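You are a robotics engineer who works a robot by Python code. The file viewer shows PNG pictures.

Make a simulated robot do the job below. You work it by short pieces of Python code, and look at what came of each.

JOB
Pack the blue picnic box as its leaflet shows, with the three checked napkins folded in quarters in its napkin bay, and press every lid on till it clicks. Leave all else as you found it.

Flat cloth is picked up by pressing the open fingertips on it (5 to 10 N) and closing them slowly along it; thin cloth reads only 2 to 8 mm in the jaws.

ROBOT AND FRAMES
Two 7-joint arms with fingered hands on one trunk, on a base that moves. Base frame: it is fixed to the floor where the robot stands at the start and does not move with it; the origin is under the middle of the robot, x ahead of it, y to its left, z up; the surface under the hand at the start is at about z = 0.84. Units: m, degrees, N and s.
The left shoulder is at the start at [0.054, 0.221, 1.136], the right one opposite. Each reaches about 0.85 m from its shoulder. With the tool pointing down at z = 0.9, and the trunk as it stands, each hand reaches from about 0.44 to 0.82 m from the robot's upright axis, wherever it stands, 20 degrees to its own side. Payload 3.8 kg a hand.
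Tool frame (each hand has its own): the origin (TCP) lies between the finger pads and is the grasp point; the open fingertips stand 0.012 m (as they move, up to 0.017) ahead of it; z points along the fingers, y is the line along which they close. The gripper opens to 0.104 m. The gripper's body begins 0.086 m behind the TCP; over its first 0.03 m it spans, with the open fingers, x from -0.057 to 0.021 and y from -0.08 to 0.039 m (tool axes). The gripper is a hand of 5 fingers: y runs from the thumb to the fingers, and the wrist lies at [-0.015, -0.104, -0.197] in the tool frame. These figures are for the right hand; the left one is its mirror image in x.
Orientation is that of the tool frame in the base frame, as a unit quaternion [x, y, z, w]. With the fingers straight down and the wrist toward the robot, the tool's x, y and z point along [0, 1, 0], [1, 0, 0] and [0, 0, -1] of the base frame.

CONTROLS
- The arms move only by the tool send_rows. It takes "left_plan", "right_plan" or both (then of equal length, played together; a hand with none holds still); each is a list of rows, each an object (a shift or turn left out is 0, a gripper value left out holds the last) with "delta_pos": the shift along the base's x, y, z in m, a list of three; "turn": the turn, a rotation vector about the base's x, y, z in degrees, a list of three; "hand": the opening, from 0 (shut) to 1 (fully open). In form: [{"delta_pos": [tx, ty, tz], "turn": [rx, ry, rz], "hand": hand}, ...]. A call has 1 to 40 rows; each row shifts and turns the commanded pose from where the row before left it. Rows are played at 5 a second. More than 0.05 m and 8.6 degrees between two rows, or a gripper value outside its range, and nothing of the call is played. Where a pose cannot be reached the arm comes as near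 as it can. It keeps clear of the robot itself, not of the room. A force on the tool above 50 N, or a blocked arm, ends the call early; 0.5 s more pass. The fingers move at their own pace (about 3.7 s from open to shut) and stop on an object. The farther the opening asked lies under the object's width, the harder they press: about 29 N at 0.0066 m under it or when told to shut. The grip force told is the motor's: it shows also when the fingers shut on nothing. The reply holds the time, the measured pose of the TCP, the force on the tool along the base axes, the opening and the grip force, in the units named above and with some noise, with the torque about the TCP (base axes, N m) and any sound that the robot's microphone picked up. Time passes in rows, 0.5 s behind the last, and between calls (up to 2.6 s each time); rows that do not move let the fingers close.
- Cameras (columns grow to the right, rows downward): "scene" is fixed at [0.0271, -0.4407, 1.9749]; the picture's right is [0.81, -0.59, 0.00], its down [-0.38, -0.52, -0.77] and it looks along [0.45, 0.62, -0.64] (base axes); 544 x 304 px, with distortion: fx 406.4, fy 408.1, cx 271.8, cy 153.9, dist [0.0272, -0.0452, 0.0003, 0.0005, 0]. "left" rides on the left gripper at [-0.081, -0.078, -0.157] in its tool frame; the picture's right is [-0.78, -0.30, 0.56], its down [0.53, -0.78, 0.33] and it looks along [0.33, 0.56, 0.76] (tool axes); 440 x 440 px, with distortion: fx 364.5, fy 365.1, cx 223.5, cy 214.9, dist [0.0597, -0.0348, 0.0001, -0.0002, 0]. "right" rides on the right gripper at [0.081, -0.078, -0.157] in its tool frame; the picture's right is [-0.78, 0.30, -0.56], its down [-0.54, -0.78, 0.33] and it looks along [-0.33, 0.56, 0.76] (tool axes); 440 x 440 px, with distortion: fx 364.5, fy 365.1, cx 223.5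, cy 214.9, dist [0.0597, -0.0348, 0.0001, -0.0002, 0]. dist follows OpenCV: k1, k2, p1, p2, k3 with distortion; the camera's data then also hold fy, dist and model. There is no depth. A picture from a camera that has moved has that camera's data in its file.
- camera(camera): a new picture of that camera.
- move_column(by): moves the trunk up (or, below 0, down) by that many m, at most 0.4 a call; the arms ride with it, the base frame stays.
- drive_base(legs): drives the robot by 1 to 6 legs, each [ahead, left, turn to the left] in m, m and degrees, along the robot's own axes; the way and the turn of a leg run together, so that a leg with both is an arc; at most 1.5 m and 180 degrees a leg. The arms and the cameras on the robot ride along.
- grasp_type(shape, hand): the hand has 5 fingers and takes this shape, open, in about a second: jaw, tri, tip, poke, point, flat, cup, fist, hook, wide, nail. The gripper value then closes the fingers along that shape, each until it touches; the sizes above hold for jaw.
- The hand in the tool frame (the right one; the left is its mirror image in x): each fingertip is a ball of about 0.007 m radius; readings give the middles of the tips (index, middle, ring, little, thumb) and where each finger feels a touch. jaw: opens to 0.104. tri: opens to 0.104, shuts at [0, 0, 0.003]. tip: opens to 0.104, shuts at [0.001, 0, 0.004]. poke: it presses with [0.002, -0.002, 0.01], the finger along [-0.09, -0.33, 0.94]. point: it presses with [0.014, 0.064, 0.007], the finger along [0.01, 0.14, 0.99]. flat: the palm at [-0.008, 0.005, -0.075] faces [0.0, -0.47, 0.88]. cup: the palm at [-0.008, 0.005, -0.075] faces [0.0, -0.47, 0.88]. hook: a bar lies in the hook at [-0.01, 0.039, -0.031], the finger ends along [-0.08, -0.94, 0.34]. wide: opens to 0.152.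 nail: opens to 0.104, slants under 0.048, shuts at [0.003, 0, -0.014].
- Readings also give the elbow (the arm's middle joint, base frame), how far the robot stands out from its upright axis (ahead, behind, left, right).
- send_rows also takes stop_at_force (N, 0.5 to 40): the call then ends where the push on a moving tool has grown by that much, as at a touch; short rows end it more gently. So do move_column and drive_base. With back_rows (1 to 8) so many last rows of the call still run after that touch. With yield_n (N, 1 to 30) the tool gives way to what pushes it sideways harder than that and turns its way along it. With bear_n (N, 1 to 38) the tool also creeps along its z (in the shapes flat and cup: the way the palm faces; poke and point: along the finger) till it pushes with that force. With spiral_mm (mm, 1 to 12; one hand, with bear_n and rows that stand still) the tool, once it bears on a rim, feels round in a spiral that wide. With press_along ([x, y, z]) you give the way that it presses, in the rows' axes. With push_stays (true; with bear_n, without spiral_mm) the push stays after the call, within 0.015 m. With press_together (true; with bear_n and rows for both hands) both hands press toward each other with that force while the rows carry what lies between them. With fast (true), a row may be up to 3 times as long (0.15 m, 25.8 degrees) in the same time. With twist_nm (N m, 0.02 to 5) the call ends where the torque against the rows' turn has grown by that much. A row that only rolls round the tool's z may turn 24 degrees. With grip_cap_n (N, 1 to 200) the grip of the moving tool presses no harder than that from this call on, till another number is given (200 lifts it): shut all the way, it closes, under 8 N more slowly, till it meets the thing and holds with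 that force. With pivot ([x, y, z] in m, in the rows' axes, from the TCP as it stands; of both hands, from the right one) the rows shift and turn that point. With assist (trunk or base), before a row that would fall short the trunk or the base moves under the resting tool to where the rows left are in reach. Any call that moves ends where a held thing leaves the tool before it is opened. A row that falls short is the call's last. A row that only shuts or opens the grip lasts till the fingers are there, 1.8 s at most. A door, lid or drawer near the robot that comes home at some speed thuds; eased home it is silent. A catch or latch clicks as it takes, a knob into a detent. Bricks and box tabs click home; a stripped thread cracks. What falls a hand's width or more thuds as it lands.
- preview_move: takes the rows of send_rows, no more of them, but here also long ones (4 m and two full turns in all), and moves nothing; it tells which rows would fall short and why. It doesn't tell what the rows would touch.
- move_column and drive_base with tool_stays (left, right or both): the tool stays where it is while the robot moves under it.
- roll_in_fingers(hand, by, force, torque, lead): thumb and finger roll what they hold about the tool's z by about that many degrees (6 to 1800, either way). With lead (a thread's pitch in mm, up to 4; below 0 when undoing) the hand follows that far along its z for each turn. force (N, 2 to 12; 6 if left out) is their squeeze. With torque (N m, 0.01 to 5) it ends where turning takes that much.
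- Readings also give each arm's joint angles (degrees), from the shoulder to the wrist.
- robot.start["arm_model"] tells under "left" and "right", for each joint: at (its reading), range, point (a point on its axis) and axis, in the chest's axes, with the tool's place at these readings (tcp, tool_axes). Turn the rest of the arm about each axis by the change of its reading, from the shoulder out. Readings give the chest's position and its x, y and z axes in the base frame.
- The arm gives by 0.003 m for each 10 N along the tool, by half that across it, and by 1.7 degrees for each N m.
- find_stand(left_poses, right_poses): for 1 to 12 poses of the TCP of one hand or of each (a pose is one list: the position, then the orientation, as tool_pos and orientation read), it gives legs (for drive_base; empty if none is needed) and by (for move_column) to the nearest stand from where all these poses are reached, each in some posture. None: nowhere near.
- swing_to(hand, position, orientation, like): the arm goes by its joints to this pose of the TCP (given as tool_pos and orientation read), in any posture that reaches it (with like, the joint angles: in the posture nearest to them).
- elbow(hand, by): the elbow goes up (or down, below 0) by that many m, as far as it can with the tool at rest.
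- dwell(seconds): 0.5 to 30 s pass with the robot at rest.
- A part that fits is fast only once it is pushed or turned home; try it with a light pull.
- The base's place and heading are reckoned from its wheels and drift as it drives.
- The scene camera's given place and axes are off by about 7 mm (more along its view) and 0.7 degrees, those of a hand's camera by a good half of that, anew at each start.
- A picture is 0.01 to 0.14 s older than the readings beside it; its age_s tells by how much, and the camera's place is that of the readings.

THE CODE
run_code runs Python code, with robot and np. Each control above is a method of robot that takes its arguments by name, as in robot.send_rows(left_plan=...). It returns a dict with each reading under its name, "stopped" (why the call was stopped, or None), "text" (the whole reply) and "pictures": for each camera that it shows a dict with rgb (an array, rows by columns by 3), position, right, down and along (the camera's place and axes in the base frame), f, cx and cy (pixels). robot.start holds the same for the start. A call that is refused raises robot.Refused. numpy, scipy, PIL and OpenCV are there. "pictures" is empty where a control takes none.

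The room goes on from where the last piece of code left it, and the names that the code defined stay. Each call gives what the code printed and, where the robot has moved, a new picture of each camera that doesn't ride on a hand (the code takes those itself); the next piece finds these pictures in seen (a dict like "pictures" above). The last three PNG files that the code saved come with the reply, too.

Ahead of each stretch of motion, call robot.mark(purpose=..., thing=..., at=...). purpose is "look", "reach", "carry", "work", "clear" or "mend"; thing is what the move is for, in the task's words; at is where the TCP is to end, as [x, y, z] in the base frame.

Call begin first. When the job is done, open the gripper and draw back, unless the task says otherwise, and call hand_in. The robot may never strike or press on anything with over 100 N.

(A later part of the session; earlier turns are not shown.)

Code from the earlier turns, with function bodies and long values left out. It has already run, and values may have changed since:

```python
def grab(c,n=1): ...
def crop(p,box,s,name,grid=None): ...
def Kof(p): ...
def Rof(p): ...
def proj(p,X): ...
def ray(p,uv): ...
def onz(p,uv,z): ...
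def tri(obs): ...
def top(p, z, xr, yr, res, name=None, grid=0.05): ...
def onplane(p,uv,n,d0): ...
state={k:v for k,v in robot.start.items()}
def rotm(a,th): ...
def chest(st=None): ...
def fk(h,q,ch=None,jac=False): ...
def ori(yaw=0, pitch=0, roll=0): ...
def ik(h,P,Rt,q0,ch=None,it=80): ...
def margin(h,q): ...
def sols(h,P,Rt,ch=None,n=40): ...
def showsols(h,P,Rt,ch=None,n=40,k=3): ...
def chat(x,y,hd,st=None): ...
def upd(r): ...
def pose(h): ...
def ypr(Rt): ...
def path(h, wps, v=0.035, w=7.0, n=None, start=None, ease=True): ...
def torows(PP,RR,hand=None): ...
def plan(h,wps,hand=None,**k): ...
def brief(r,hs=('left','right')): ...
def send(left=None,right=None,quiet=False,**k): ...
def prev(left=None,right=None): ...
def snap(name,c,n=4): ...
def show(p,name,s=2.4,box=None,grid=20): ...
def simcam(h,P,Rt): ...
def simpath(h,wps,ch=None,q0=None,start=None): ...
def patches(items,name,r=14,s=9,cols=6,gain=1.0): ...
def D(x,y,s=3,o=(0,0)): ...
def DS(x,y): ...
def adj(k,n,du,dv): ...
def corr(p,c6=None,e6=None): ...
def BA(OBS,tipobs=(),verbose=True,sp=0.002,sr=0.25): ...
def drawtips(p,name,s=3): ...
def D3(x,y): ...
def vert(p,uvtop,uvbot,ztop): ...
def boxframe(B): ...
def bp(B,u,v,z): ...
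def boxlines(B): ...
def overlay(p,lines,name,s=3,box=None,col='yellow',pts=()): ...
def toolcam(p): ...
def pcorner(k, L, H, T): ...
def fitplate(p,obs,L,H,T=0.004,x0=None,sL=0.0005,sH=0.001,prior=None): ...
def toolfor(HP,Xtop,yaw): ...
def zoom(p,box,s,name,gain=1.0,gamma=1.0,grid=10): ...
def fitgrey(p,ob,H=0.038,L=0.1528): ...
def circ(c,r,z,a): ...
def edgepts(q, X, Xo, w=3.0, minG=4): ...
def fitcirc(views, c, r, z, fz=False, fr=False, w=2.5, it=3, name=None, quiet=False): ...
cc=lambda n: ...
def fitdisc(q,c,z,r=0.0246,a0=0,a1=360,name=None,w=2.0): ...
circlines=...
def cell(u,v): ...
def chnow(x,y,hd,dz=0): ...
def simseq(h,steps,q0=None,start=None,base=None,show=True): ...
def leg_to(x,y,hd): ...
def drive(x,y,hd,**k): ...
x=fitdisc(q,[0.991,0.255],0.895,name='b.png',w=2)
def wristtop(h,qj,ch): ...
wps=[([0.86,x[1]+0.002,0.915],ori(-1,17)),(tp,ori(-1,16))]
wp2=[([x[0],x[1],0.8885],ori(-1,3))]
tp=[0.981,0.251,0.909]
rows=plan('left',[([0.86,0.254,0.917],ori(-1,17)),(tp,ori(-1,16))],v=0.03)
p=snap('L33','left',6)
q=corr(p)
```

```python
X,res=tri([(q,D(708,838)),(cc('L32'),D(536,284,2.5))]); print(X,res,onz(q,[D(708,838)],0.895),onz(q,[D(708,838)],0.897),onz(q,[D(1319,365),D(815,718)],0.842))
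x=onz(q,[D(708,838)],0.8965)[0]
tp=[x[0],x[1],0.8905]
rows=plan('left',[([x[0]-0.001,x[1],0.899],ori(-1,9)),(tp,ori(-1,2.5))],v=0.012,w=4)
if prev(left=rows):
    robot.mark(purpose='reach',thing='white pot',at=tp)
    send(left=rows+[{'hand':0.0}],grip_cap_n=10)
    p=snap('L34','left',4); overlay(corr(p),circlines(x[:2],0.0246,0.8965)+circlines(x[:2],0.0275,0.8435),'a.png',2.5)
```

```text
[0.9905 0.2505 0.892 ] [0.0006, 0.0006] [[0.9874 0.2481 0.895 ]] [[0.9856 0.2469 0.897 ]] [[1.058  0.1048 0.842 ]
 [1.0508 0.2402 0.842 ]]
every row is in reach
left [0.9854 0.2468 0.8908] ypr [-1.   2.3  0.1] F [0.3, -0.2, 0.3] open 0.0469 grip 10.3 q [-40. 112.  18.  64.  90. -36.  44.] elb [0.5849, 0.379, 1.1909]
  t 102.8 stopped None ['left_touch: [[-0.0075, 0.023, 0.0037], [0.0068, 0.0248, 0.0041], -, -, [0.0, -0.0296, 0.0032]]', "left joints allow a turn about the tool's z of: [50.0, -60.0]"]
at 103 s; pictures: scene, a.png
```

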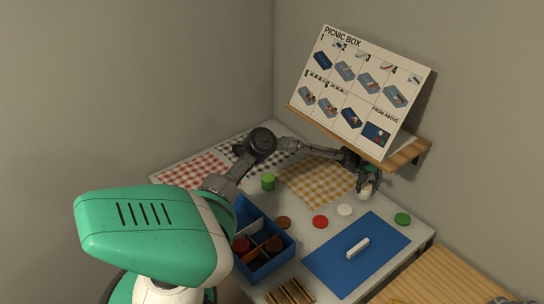

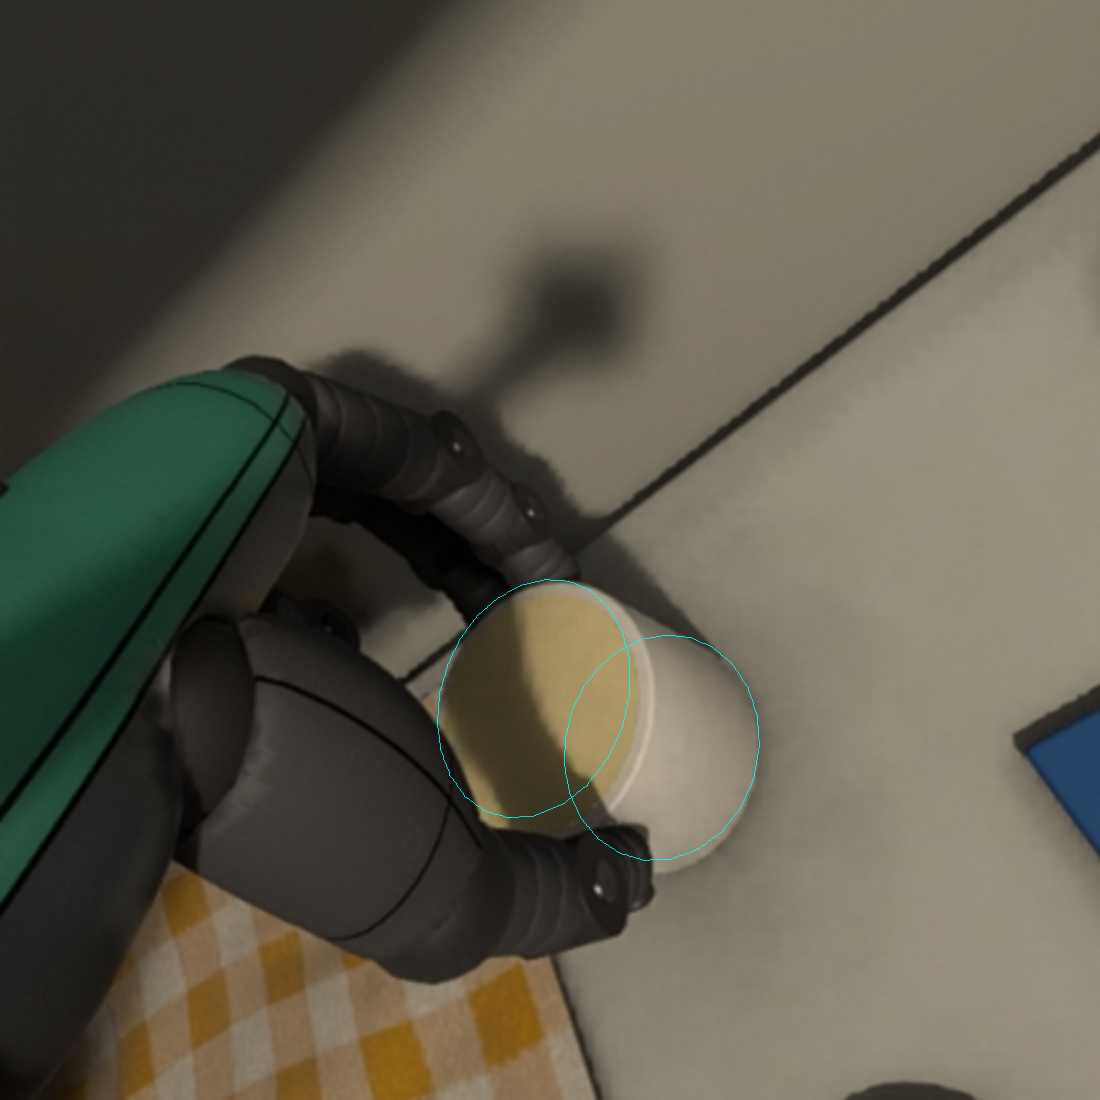

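```python
P,_=pose('left'); o=ori(-1,2.5)
out=[([P[0]-0.008,P[1],P[2]+0.008],o),([0.935,P[1]+0.002,P[2]+0.016],o),([0.885,P[1]+0.006,P[2]+0.032],o),([0.80,0.265,0.965],o),([0.75,0.275,0.975],o)]
for qq,e in simpath('left',out): 
    w,t=wristtop('left',qq,None); print(qq.round(),round(e,4),w,round(t,3),fk('left',qq)[2][3])
for Cst in ([-0.015,0.08,-15],[-0.03,0.11,-25]):
    print(Cst)
    simseq('left',[('go',out),('stay',Cst),('go',[([0.533,0.31,0.985],ori(-46,2)),([0.533,0.31,0.895],None)]),('go',[([0.533,0.31,0.95],None),([0.71,0.515,0.93],ori(15)),([0.71,0.515,0.889],None)]),('go',[([0.7,0.5,0.98],None),([0.455,0.233,0.98],ori(-34)),([0.455,0.233,0.894],None)]),
     ('go',[([0.455,0.233,0.95],None),([0.64,0.33,0.95],ori(-30)),([0.64,0.33,0.853],None)]),('go',[([0.64,0.33,0.95],None),([0.538,0.237,0.95],ori(-38)),([0.538,0.237,0.9],None)]),('go',[([0.538,0.237,0.95],None),([0.755,0.255,0.93],ori(-10)),([0.755,0.255,0.853],None)]),('go',[([0.75,0.255,0.95],None),([0.45,0.305,0.95],ori(-41)),([0.45,0.305,0.9],None)])])
```

```text
[-40. 112.  18.  64.  90. -35.  44.] 0.0 [0.8731 0.2634 1.0835] 1.126 [0.5845 0.3796 1.1912]
[-35. 110.  16.  68.  86. -37.  46.] 0.0 [0.865  0.2638 1.0911] 1.134 [0.5791 0.3908 1.1934]
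[-23. 105.  11.  76.  77. -42.  51.] 0.0 [0.843  0.2645 1.0959] 1.14 [0.5662 0.4171 1.188 ]
[  9.  97. -12.  86.  66. -50.  53.] 0.0001 [0.812  0.2664 1.1019] 1.146 [0.5466 0.451  1.1644]
[ 16. 108. -27.  95.  71. -44.  62.] 0.0 [0.7823 0.2688 1.1114] 1.156 [0.5313 0.4532 1.2182]
[ 21. 116. -35. 102.  72. -41.  67.] 0.0 [0.754  0.2718 1.1236] 1.169 [0.5127 0.4568 1.2501]
[ 25. 122. -39. 109.  73. -40.  70.] 0.0 [0.7267 0.2756 1.1392] 1.185 [0.4911 0.4606 1.2758]
[ 29. 128. -43. 116.  74. -39.  71.] 0.0 [0.6994 0.28   1.1532] 1.199 [0.4672 0.4645 1.2963]
[ 33. 133. -46. 122.  74. -38.  73.] 0.0 [0.6705 0.2851 1.1617] 1.207 [0.4421 0.4684 1.312 ]
[ 36. 137. -49. 127.  74. -37.  75.] 0.0 [0.6479 0.2897 1.166 ] 1.212 [0.4217 0.4713 1.3217]
[ 37. 139. -50. 129.  74. -37.  75.] 0.0 [0.6372 0.292  1.1674] 1.213 [0.4118 0.4725 1.3255]
[-0.015, 0.08, -15]
go [0.75  0.275 0.975] yaw [-1.  2. -0.] q [ 38. 139. -50. 130.  74. -37.  76.] m 8 err 0.0002 elb [0.41 0.47 1.33] wr [0.637 0.292 1.167]
stay [0.75  0.275 0.975] yaw [-1.  2. -0.] q [-46. 138.  34.  71. 101. -38.  39.] m 9 err 0.0001 elb [0.34 0.41 1.25] wr [0.637 0.292 1.167]
go [0.533 0.31  0.895] yaw [-46.   2.  -0.] q [ -5.  70.  17. 113.  83. -62. -16.] m 31 err 0.0001 elb [0.18 0.55 1.04] wr [0.466 0.4   1.088]
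go [0.71  0.515 0.889] yaw [15. -0.  0.] q [-44. 121.  17.  65. 109. -30.  28.] m 22 err 0.0001 elb [0.3  0.48 1.21] wr [0.605 0.502 1.086]
go [0.455 0.233 0.894] yaw [-34.  -0.   0.] q [ 13. 107. -19. 137.  66. -36.  40.] m 7 err 0.0002 elb [0.19 0.55 1.21] wr [0.377 0.304 1.091]
go [0.64  0.33  0.853] yaw [-30.  -0.   0.] q [-42. 115.  23.  90. 114. -24.  -8.] m 24 err 0.0001 elb [0.28 0.5  1.2 ] wr [0.557 0.395 1.05 ]
go [0.538 0.237 0.9  ] yaw [-38.  -0.   0.] q [-18. 113.  11. 118.  88. -29.  19.] m 26 err 0.0002 elb [0.24 0.52 1.23] wr [0.465 0.313 1.097]
go [0.755 0.255 0.853] yaw [-10.  -0.   0.] q [-62. 144.  33.  61. 114. -26.  23.] m 3 err 0.0001 elb [0.37 0.37 1.19] wr [0.655 0.288 1.05 ]
go [0.45  0.305 0.9  ] yaw [-41.  -0.   0.] q [ 35. 117. -45. 133.  99. -25.  -2.] m 11 err 0.0002 elb [0.14 0.55 1.25] wr [0.381 0.385 1.097]
[-0.03, 0.11, -25]
go [0.75  0.275 0.975] yaw [-1.  2. -0.] q [ 38. 139. -50. 130.  74. -37.  76.] m 8 err 0.0002 elb [0.41 0.47 1.33] wr [0.637 0.292 1.167]
stay [0.75  0.275 0.975] yaw [-1.  2. -0.] q [-36. 128.  24.  77.  95. -40.  45.] m 19 err 0.0 elb [0.35 0.42 1.25] wr [0.637 0.292 1.167]
go [0.533 0.31  0.895] yaw [-46.   2.  -0.] q [ 44. 111. -55. 118. 110. -29. -18.] m 26 err 0.0002 elb [0.2  0.56 1.21] wr [0.466 0.4   1.088]
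go [0.71  0.515 0.889] yaw [15. -0.  0.] q [ 27.  81. -16.  72.  63. -57.  30.] m 58 err 0.0001 elb [0.28 0.53 1.09] wr [0.605 0.502 1.086]
go [0.455 0.233 0.894] yaw [-34.  -0.   0.] q [ 34. 114. -43. 141.  62. -33.  48.] m 3 err 0.0001 elb [0.21 0.55 1.24] wr [0.377 0.304 1.091]
go [0.64  0.33  0.853] yaw [-30.  -0.   0.] q [ 23.  87. -25.  95.  85. -42.   2.] m 49 err 0.0001 elb [0.27 0.54 1.12] wr [0.557 0.395 1.05 ]
go [0.538 0.237 0.9  ] yaw [-38.  -0.   0.] q [ 23. 102. -27. 122.  80. -38.  23.] m 22 err 0.0002 elb [0.25 0.54 1.19] wr [0.465 0.313 1.097]
go [0.755 0.255 0.853] yaw [-10.  -0.   0.] q [ 54.  48. -28.  69.  44. -65.  17.] m 50 err 0.0001 elb [0.35 0.41 1.01] wr [0.655 0.288 1.05 ]
go [0.45  0.305 0.9  ] yaw [-41.  -0.   0.] q [-23.  40.  47. 137.  67. -83.  -9.] m 7 err 0.0001 elb [0.12 0.51 0.95] wr [0.381 0.385 1.097]
at 103 s; pictures: none, as the robot has not moved
```

```python
o=ori(-1,2.5); o2=ori(-1,6.5)
out=[([P[0]-0.008,P[1],P[2]+0.008],ori(-1,4)),([0.935,P[1]+0.002,P[2]+0.018],o2),([0.885,P[1]+0.006,P[2]+0.03],o2),([0.80,0.265,0.96],o),([0.75,0.275,0.975],o)]
rows=plan('left',out,v=0.025)
if prev(left=rows):
    robot.mark(purpose='carry',thing='white pot',at=[0.75,0.275,0.975])
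    r=send(left=rows)
    if not r['stopped']:
        drive(-0.03,0.09,-20,tool_stays='left')
        p=snap('L35','left',6); zoom(p,(0,0,440,440),2.5,'a.png',1.0,0.9,20)
```

```text
every row is in reach
left [0.7505 0.2754 0.9753] ypr [-0.5  2.5 -0.1] F [-0.1, 0.0, -1.5] open 0.0467 grip 10.2 q [ 43. 135. -52. 129.  73. -42.  73.] elb [0.4121, 0.489, 1.304]
  t 105.9 stopped None ['left_touch: [[-0.0077, 0.0247, 0.0042], [0.0075, 0.025, 0.004], -, -, [0.0004, -0.0297, 0.0025]]', "left joints allow a turn about the tool's z of: [20.0, -150.0]"]
[-0.093 -0.139 25.9  ] -> [0.06, 0.1333, -35.0] [0.0706, 0.1253, 1.1418] [0.57, 0.36, 0.58, 0.57]
left [0.7501 0.2797 0.9746] ypr [-0.4  2.4  0. ] F [-0.3, 0.4, -0.9] open 0.0467 grip 9.9 q [ 24. 108. -21. 109.  71. -55.  60.] elb [0.393, 0.5111, 1.222]
right [ 0.314  -0.3733  1.0609] ypr [-34.8   9.8  -0.1] F [-0.3, 0.0, 0.1] open 0.1037 grip 0.1 q [  83.   78.  -54.  127. -115.   76. -132.] elb [-0.1148, -0.3578, 1.1298]
  t 108.2 stopped None ['left_touch: [[-0.0088, 0.024, 0.0036], [0.0074, 0.0256, 0.004], -, -, [0.0, -0.0296, 0.0026]]', 'cut short: leg 1']
at 108 s; pictures: scene, a.png
```

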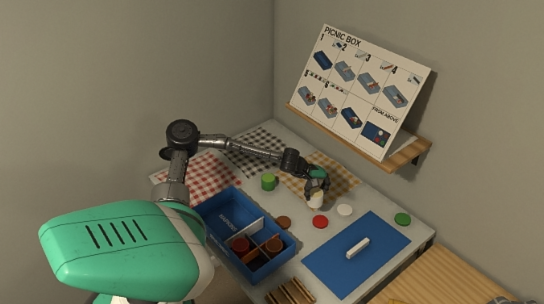

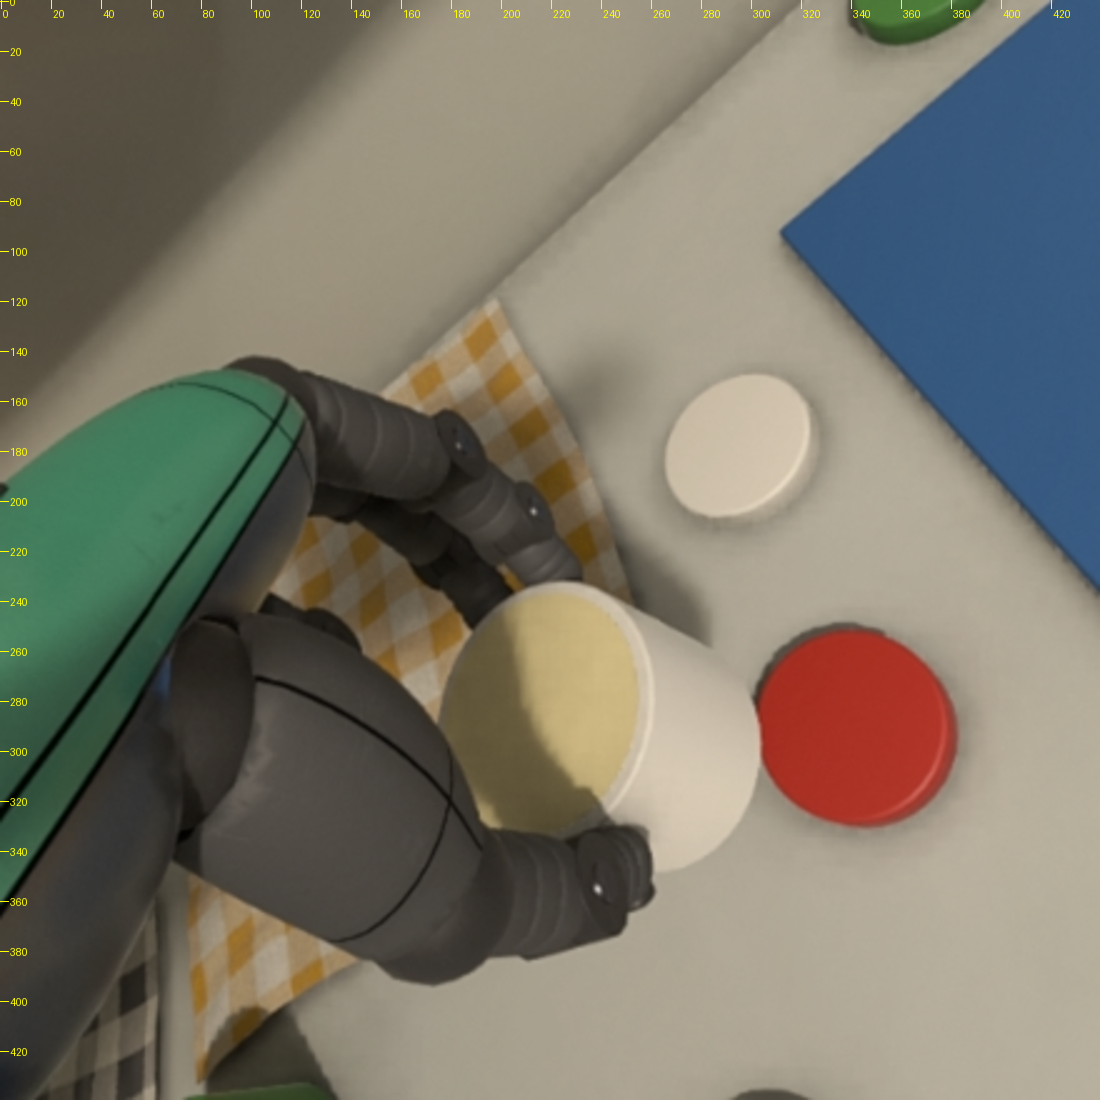

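```python
robot.mark(purpose='carry',thing='white pot',at=[0.6,0.41,0.975])
drive(-0.03,0.09,-20)
p=snap('L36','left',6); zoom(p,(0,0,440,440),3,'a.png',1.0,0.9,20)
```

```text
[-0.06 -0.08 15.  ] -> [-0.0326, 0.0836, -19.8] [-0.0198, 0.0835, 1.142] [0.57, 0.35, 0.58, 0.57]
left [0.5958 0.4111 0.976 ] ypr [14.8  2.6 -0. ] F [0.0, -0.2, -1.3] open 0.0467 grip 10.5 q [ 24. 108. -21. 109.  71. -55.  60.] elb [0.1919, 0.5412, 1.2219]
right [ 0.3464 -0.3338  1.0613] ypr [-19.5   9.9  -0.1] F [-0.7, 0.0, -0.1] open 0.1037 grip 0.0 q [  83.   78.  -54.  127. -115.   76. -132.] elb [-0.0701, -0.431, 1.13]
  t 110.0 stopped None ['left_touch: [[-0.0063, 0.0247, 0.0032], [0.0078, 0.0254, 0.0045], -, -, [-0.0009, -0.0308, 0.0032]]']
at 110 s; pictures: scene, a.png
```

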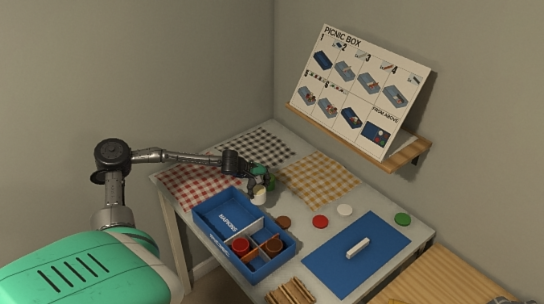

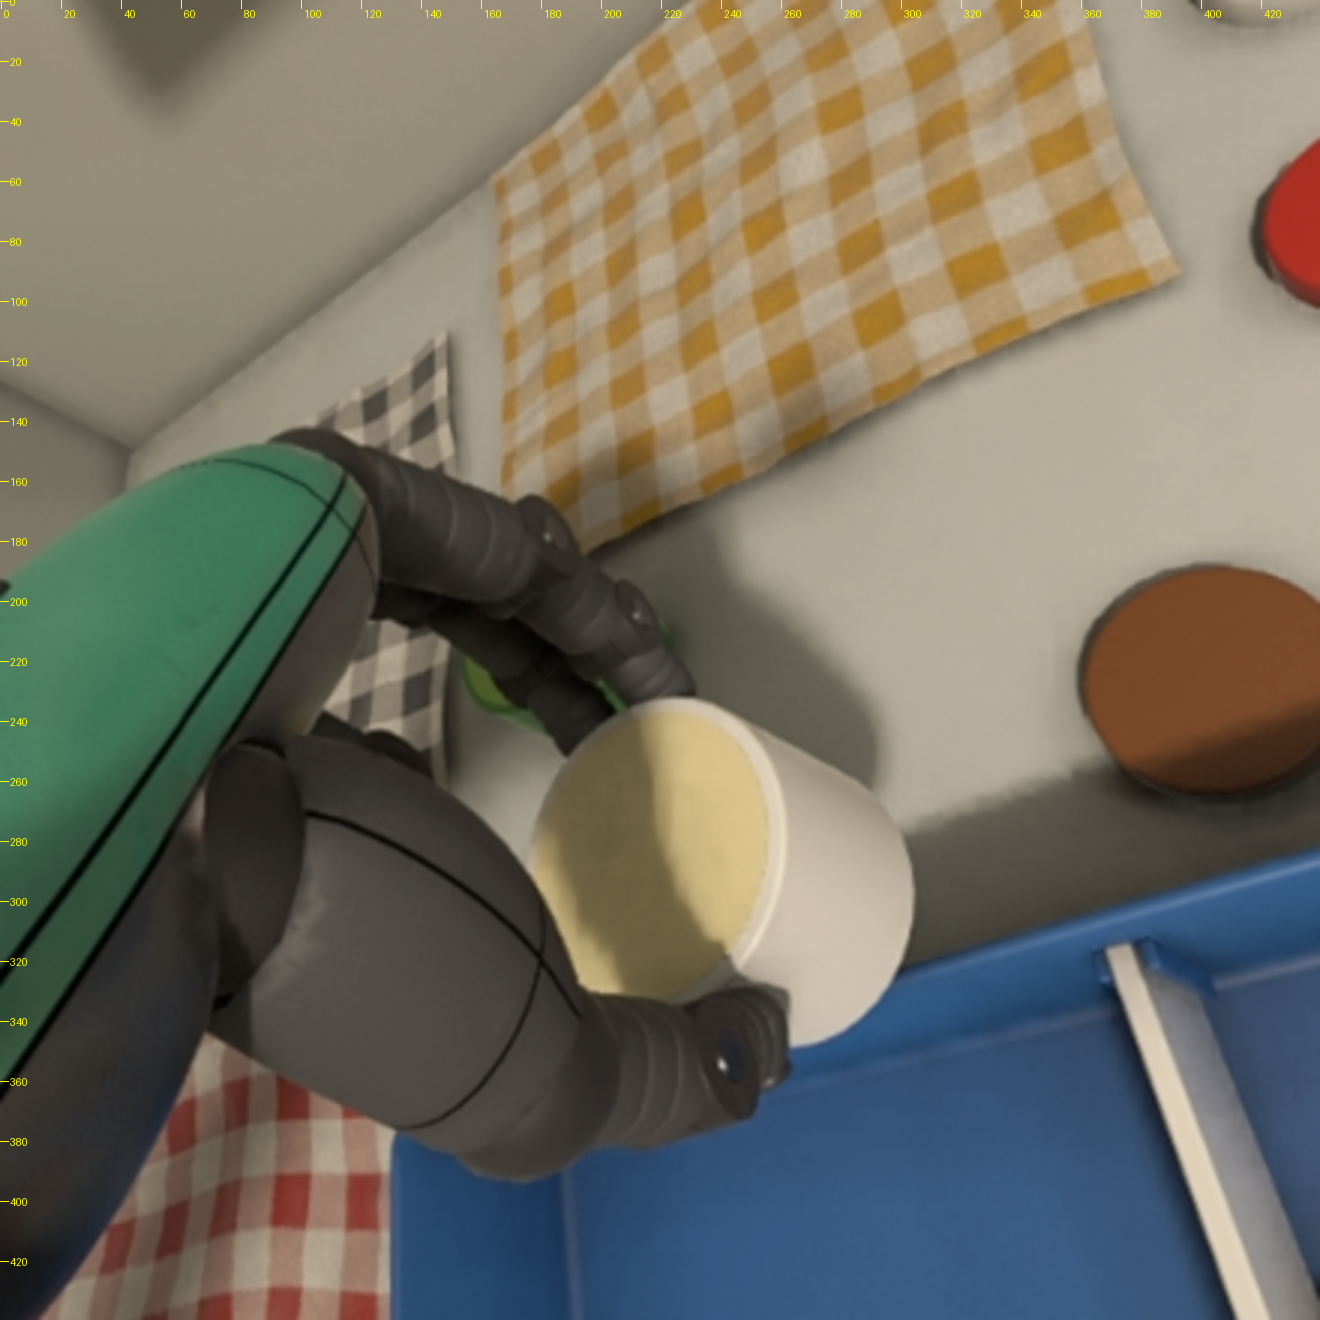

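```python
q=corr(p); A=onz(q,[D(1118,945),D(1252,1319)],0.8995); print(A)
d=A[0]-A[1]; BY=np.degrees(np.arctan2(d[1],d[0])); print(BY)
a=np.radians(BY); CR=A[0,:2]-0.0875*np.array([np.cos(a),np.sin(a)])-0.0805*np.array([-np.sin(a),np.cos(a)]); print(CR)
c=cell(0.043,0.038)
o=ori(-44,2.5); off=o@np.array([0,-0.0025,0]); tp=[c[0]-off[0],c[1]-off[1],0.962]
robot.mark(purpose='carry',thing='white pot',at=[tp[0],tp[1],0.895])
rows=plan('left',[([tp[0]+0.008,tp[1]+0.015,0.975],ori(-36,2.5)),(tp,o)],v=0.03)
if prev(left=rows):
    send(left=rows)
    p=snap('L37','left',6); overlay(corr(p),circlines(c,0.0275,0.847)+circlines(c,0.0246,0.966),'a.png',3,pts=[np.r_[CR,0.8857]])
```

```text
[[0.5797 0.3564 0.8995]
 [0.5186 0.3512 0.8995]]
4.875510654978912
[0.4994 0.2687]
every row is in reach
left [0.5416 0.3087 0.9612] ypr [-43.9   2.5  -0.1] F [0.2, -0.1, -1.4] open 0.0473 grip 9.1 q [ 40. 104. -36. 112. 109. -44. -15.] elb [0.1819, 0.552, 1.1928]
  t 112.6 stopped None ['left_touch: [[-0.0078, 0.0245, 0.004], [0.0074, 0.0249, 0.0029], -, -, [-0.0003, -0.0301, 0.0037]]', "left joints allow a turn about the tool's z of: [160.0, -190.0]"]
at 113 s; pictures: scene, a.png
```

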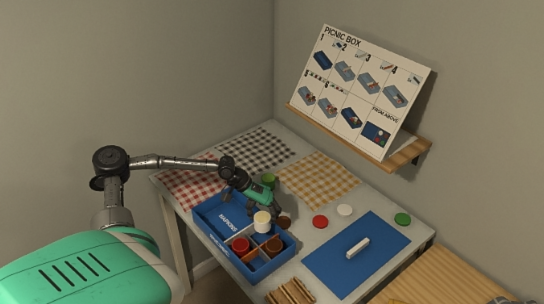

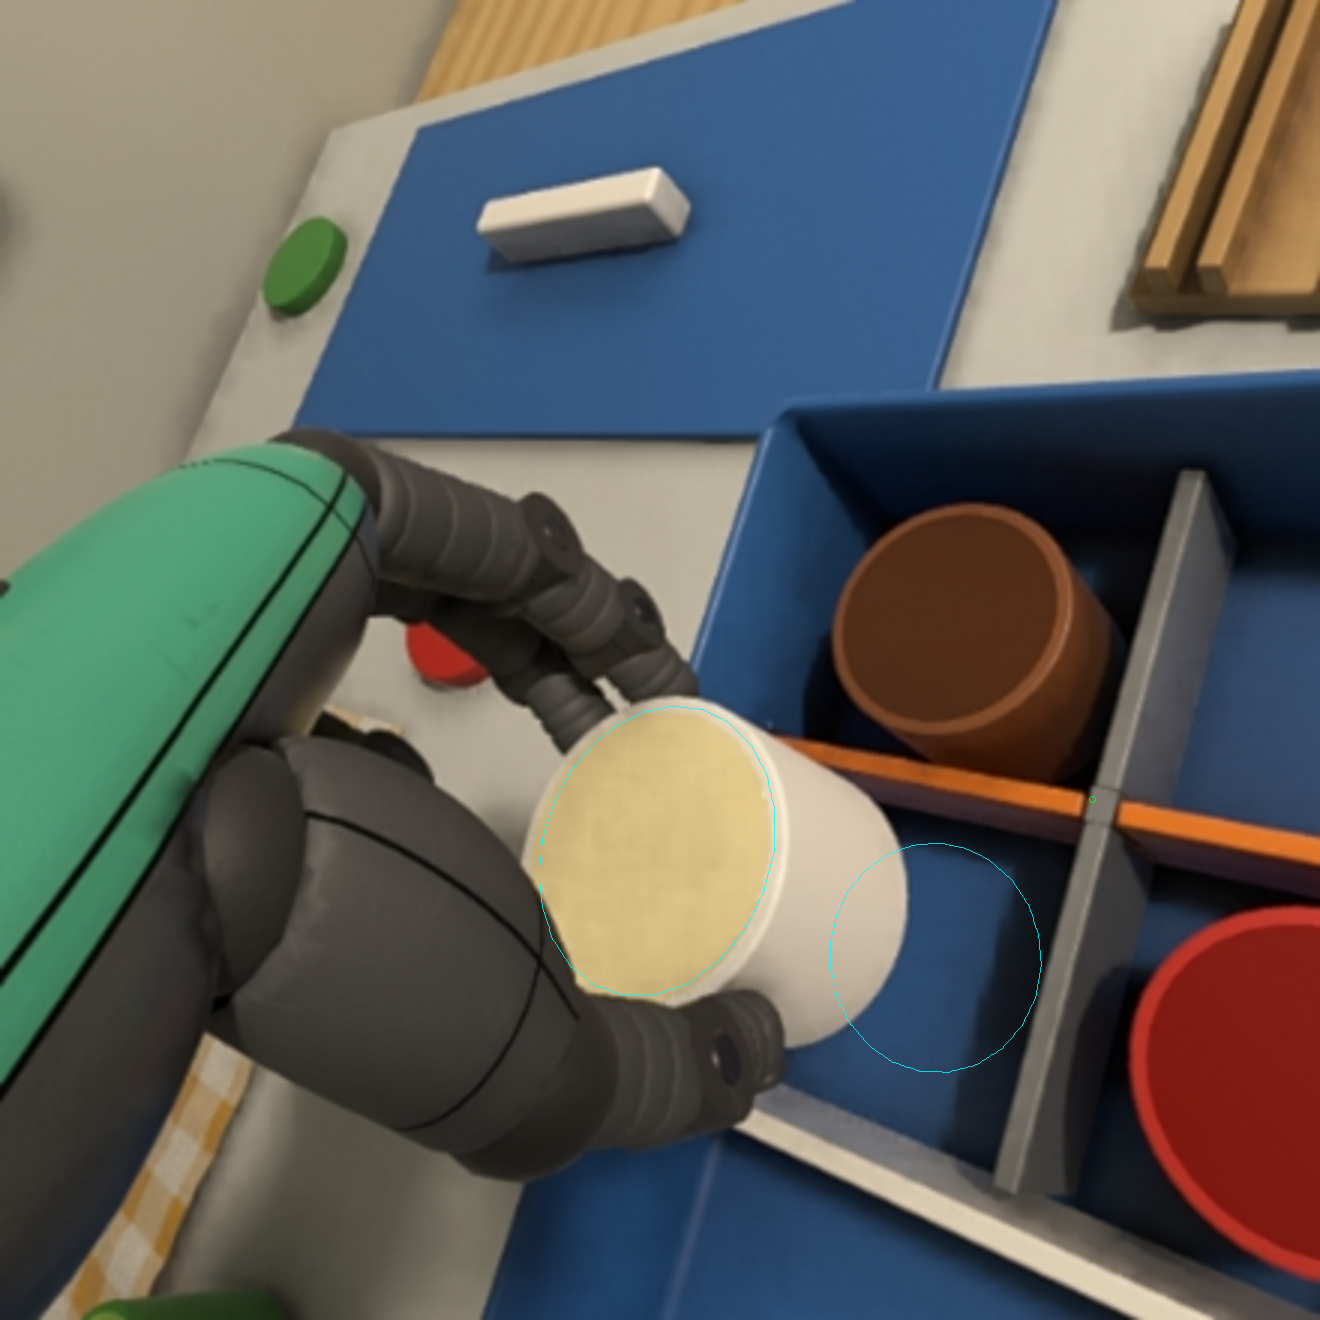

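```python
q=corr(p); X=onz(q,[D(1100,805),D(1193,470),D(1008,1191),D(775,741),D(1319,850)],0.8857); print(X)
dl=X[0,:2]-CR; CR=X[0,:2]; d=X[3]-X[4]; BY=np.degrees(np.arctan2(d[1],d[0])); print(dl,BY)
P,_=pose('left')
send(left=plan('left',[([P[0]+dl[0],P[1]+dl[1],0.94],o),([P[0]+dl[0],P[1]+dl[1],0.915],o)],v=0.02),quiet=True)
send(left=[{'delta_pos':[0,0,-0.005]}]*6,stop_at_force=3)
p=snap('L38','left',6); overlay(corr(p),circlines(cell(0.043,0.038),0.0246,0.899),'a.png',2.5)
```

```text
[[0.4977 0.2694 0.8857]
 [0.5012 0.1933 0.8857]
 [0.4925 0.3451 0.8857]
 [0.5779 0.276  0.8857]
 [0.4593 0.2666 0.8857]]
[-0.0017  0.0007] 4.500065223355253
left [0.5403 0.3102 0.8954] ypr [-43.8   2.4  -0. ] F [0.5, 0.1, -0.1] open 0.0476 grip 10.5 q [ 37. 101. -42. 112. 105. -35. -16.] elb [0.1923, 0.5521, 1.179]
  t 115.6 stopped stopped in row 6 (left hand): the force on the tool changed by as much as was asked; the commanded pose now lies on the row's line, as far along as the tool got ['left_touch: [[-0.0083, 0.0236, 0.0044], [0.0071, 0.0245, 0.0029], -, -, [0.0004, -0.0304, 0.003]]', "left joints allow a turn about the tool's z of: [160.0, -10.0]", "stopped in row 6 (left hand): the force on the tool changed by as much as was asked; the commanded pose now lies on the row's line, as far along as the tool got"]
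at 116 s; pictures: scene, a.png
```

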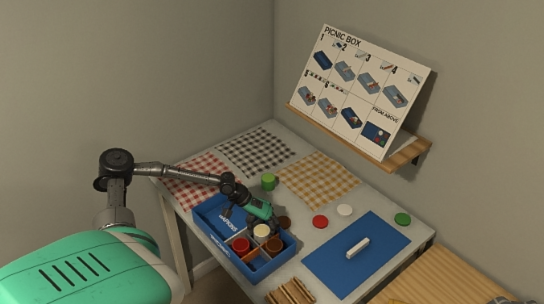

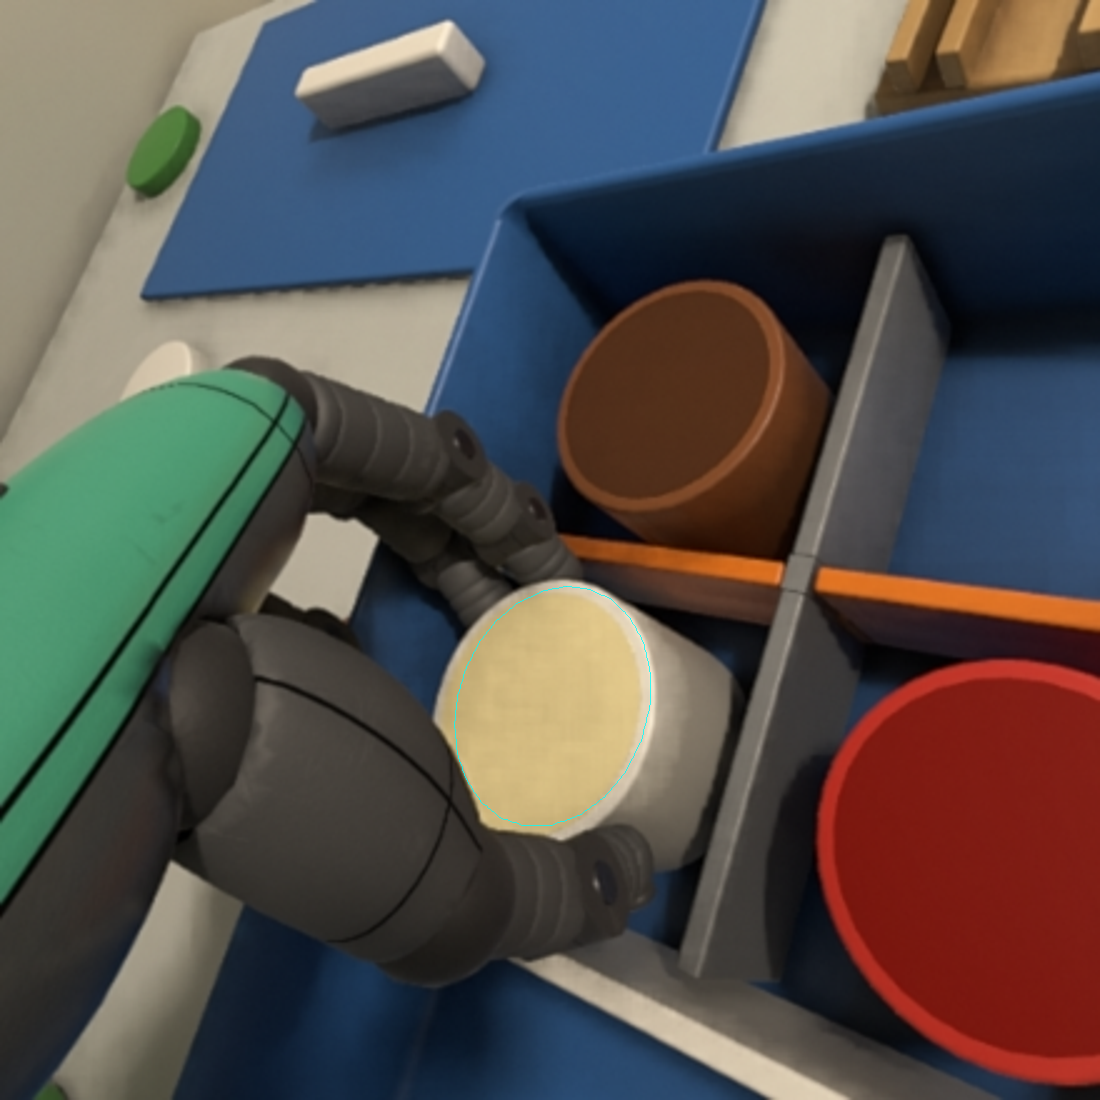

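```python
robot.mark(purpose='clear',thing='white pot',at=[0.54,0.31,0.935])
send(left=[{'hand':0.56},{'delta_pos':[0,0,0.01]},{'delta_pos':[0,0,0.03]}],quiet=True); print(pose('left')[0],state['left_opening'])
tp=[0.709,0.517,0.925]
robot.mark(purpose='reach',thing='green pot',at=tp)
rows=plan('left',[([0.565,0.34,0.95],ori(-36)),([0.69,0.495,0.945],ori(0)),(tp,ori(5))],hand=0.72)
if prev(left=rows):
    send(left=rows)
    p=snap('L39','left',6); q=corr(p)
    x=fitdisc(q,tp[:2],0.895,name='b.png',w=2)
    overlay(q,circlines(x[:2],0.0246,0.895)+circlines(x[:2],0.0275,0.842),'a.png',2.5)
```

```text
[0.539  0.3094 0.9355] 0.0593
every row is in reach
left [0.7098 0.5173 0.9243] ypr [ 4.8 -0.1 -0.2] F [-0.2, -0.2, -0.1] open 0.0762 grip 0.0 q [ 55.  69. -26.  60.  63. -64.   5.] elb [0.28, 0.4959, 1.0728]
  t 120.0 stopped None ["left joints allow a turn about the tool's z of: [30.0, -80.0]"]
circle [0.7096 0.5181 0.0246 0.895 ] med 0.56 32
at 120 s; pictures: scene, b.png, a.png
```

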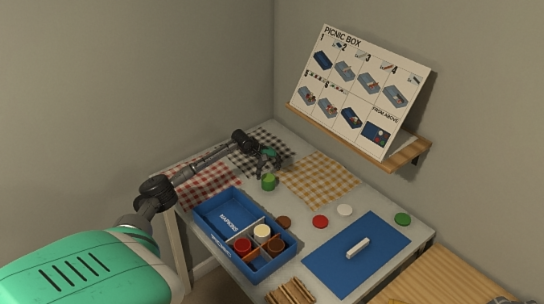

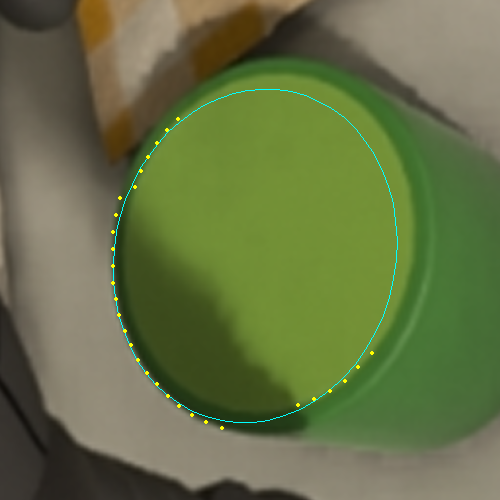

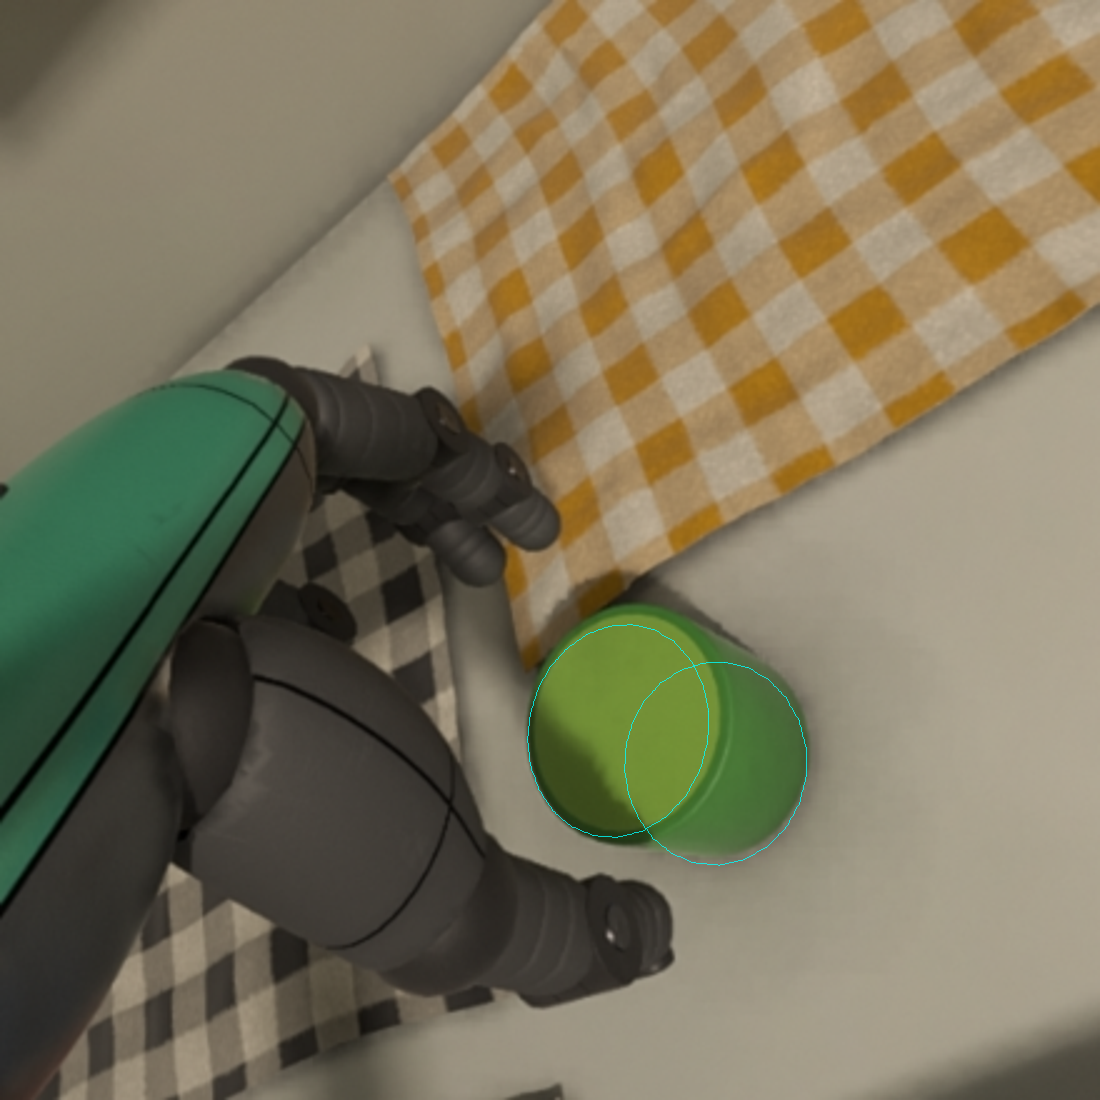

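```python
x=onz(q,[D(627,722,2.5)],0.896)[0]; print(x)
tp=[x[0],x[1],0.890]
c=cell(-0.043,-0.036)
w2=[([x[0]-0.004,x[1]-0.003,0.945],ori(3)),([0.665,0.47,0.985],ori(-5)),([c[0]+0.018,c[1]+0.02,0.985],ori(-32)),([c[0],c[1],0.96],ori(-35)),([c[0],c[1],0.92],None)]
rows=plan('left',[(tp,ori(5))],v=0.018)
if prev(left=rows+plan('left',w2+[([c[0],c[1],0.893],None)],start=(np.array(tp),ori(5)))):
    robot.mark(purpose='reach',thing='green pot',at=tp)
    send(left=rows+[{'hand':0.0}],grip_cap_n=10)
    robot.mark(purpose='carry',thing='green pot',at=[c[0],c[1],0.894])
    if 0.044<state['left_opening']<0.054:
        send(left=plan('left',w2,v=0.03))
        p=snap('L40','left',6); overlay(corr(p),circlines(c,0.0275,0.847)+circlines(c,0.0246,0.925),'a.png',2.5,pts=[np.r_[CR,0.8857]])
```

```text
[0.7087 0.5138 0.896 ]
every row is in reach
left [0.7083 0.5138 0.8898] ypr [4.8 0.3 0.3] F [-0.4, 0.2, 0.3] open 0.0478 grip 10.0 q [ 50.  69. -26.  61.  63. -59.   7.] elb [0.2739, 0.4981, 1.0639]
  t 123.1 stopped None ['left_touch: [[-0.0064, 0.0241, 0.0039], [0.0078, 0.0254, 0.004], -, -, [0.0, -0.0294, 0.003]]', "left joints allow a turn about the tool's z of: [40.0, -80.0]"]
left [0.4581 0.2303 0.9198] ypr [-34.8  -0.4  -0. ] F [0.0, 0.4, -0.9] open 0.0466 grip 9.9 q [ 38. 105. -37. 136.  75. -43.  32.] elb [0.1821, 0.552, 1.197]
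  t 127.3 stopped None ['left_touch: [[-0.0053, 0.0237, 0.0047], [0.0087, 0.0254, 0.0036], -, -, [0.0009, -0.0308, 0.003]]', "left joints allow a turn about the tool's z of: [200.0, -70.0]"]
at 127 s; pictures: scene, a.png
```

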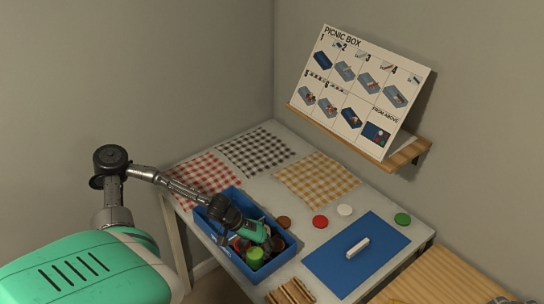

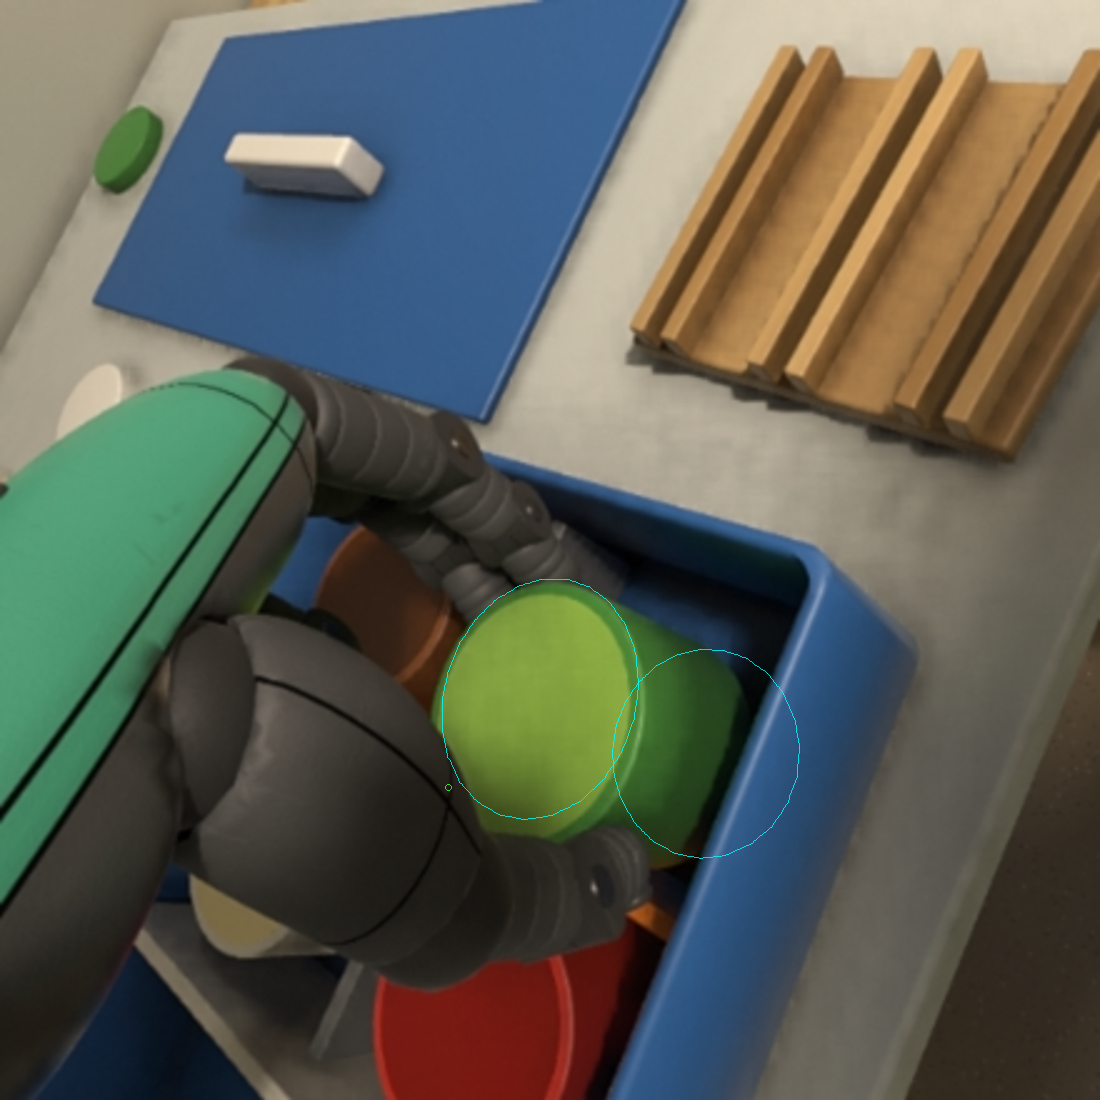

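```python
send(left=[{'delta_pos':[0.0025,-0.001,-0.004]}]+[{'delta_pos':[0,0,-0.005]}]*5,stop_at_force=3)
p=snap('L41','left',6); overlay(corr(p),circlines(c,0.0246,0.899),'a.png',2.5)
xb=fitcirc([(cc('L36'),0,360)],[0.637,0.33],0.0293,0.853,fz=True,name='b.png',w=3,it=5)
xr=fitcirc([(cc('L31'),0,360)],[0.755,0.25],0.0293,0.853,fz=True,name='c.png',w=4,it=5)
```

```text
left [0.4599 0.2287 0.8943] ypr [-34.7  -0.4  -0. ] F [-0.5, 0.3, 0.0] open 0.0467 grip 9.7 q [ 35. 102. -39. 135.  68. -41.  35.] elb [0.191, 0.5508, 1.1841]
  t 129.3 stopped stopped in row 6 (left hand): the force on the tool changed by as much as was asked; the commanded pose now lies on the row's line, as far along as the tool got ['left_touch: [[-0.0054, 0.0241, 0.0044], [0.0085, 0.0251, 0.0042], -, -, [0.0005, -0.0302, 0.0035]]', "left joints allow a turn about the tool's z of: [200.0, -80.0]", "stopped in row 6 (left hand): the force on the tool changed by as much as was asked; the commanded pose now lies on the row's line, as far along as the tool got"]
circle [0.6431 0.3291 0.0319 0.853 ] med 1.41 32
circle [0.7561 0.2523 0.031  0.853 ] med 1.43 58
at 129 s; pictures: scene, a.png, b.png, c.png
```

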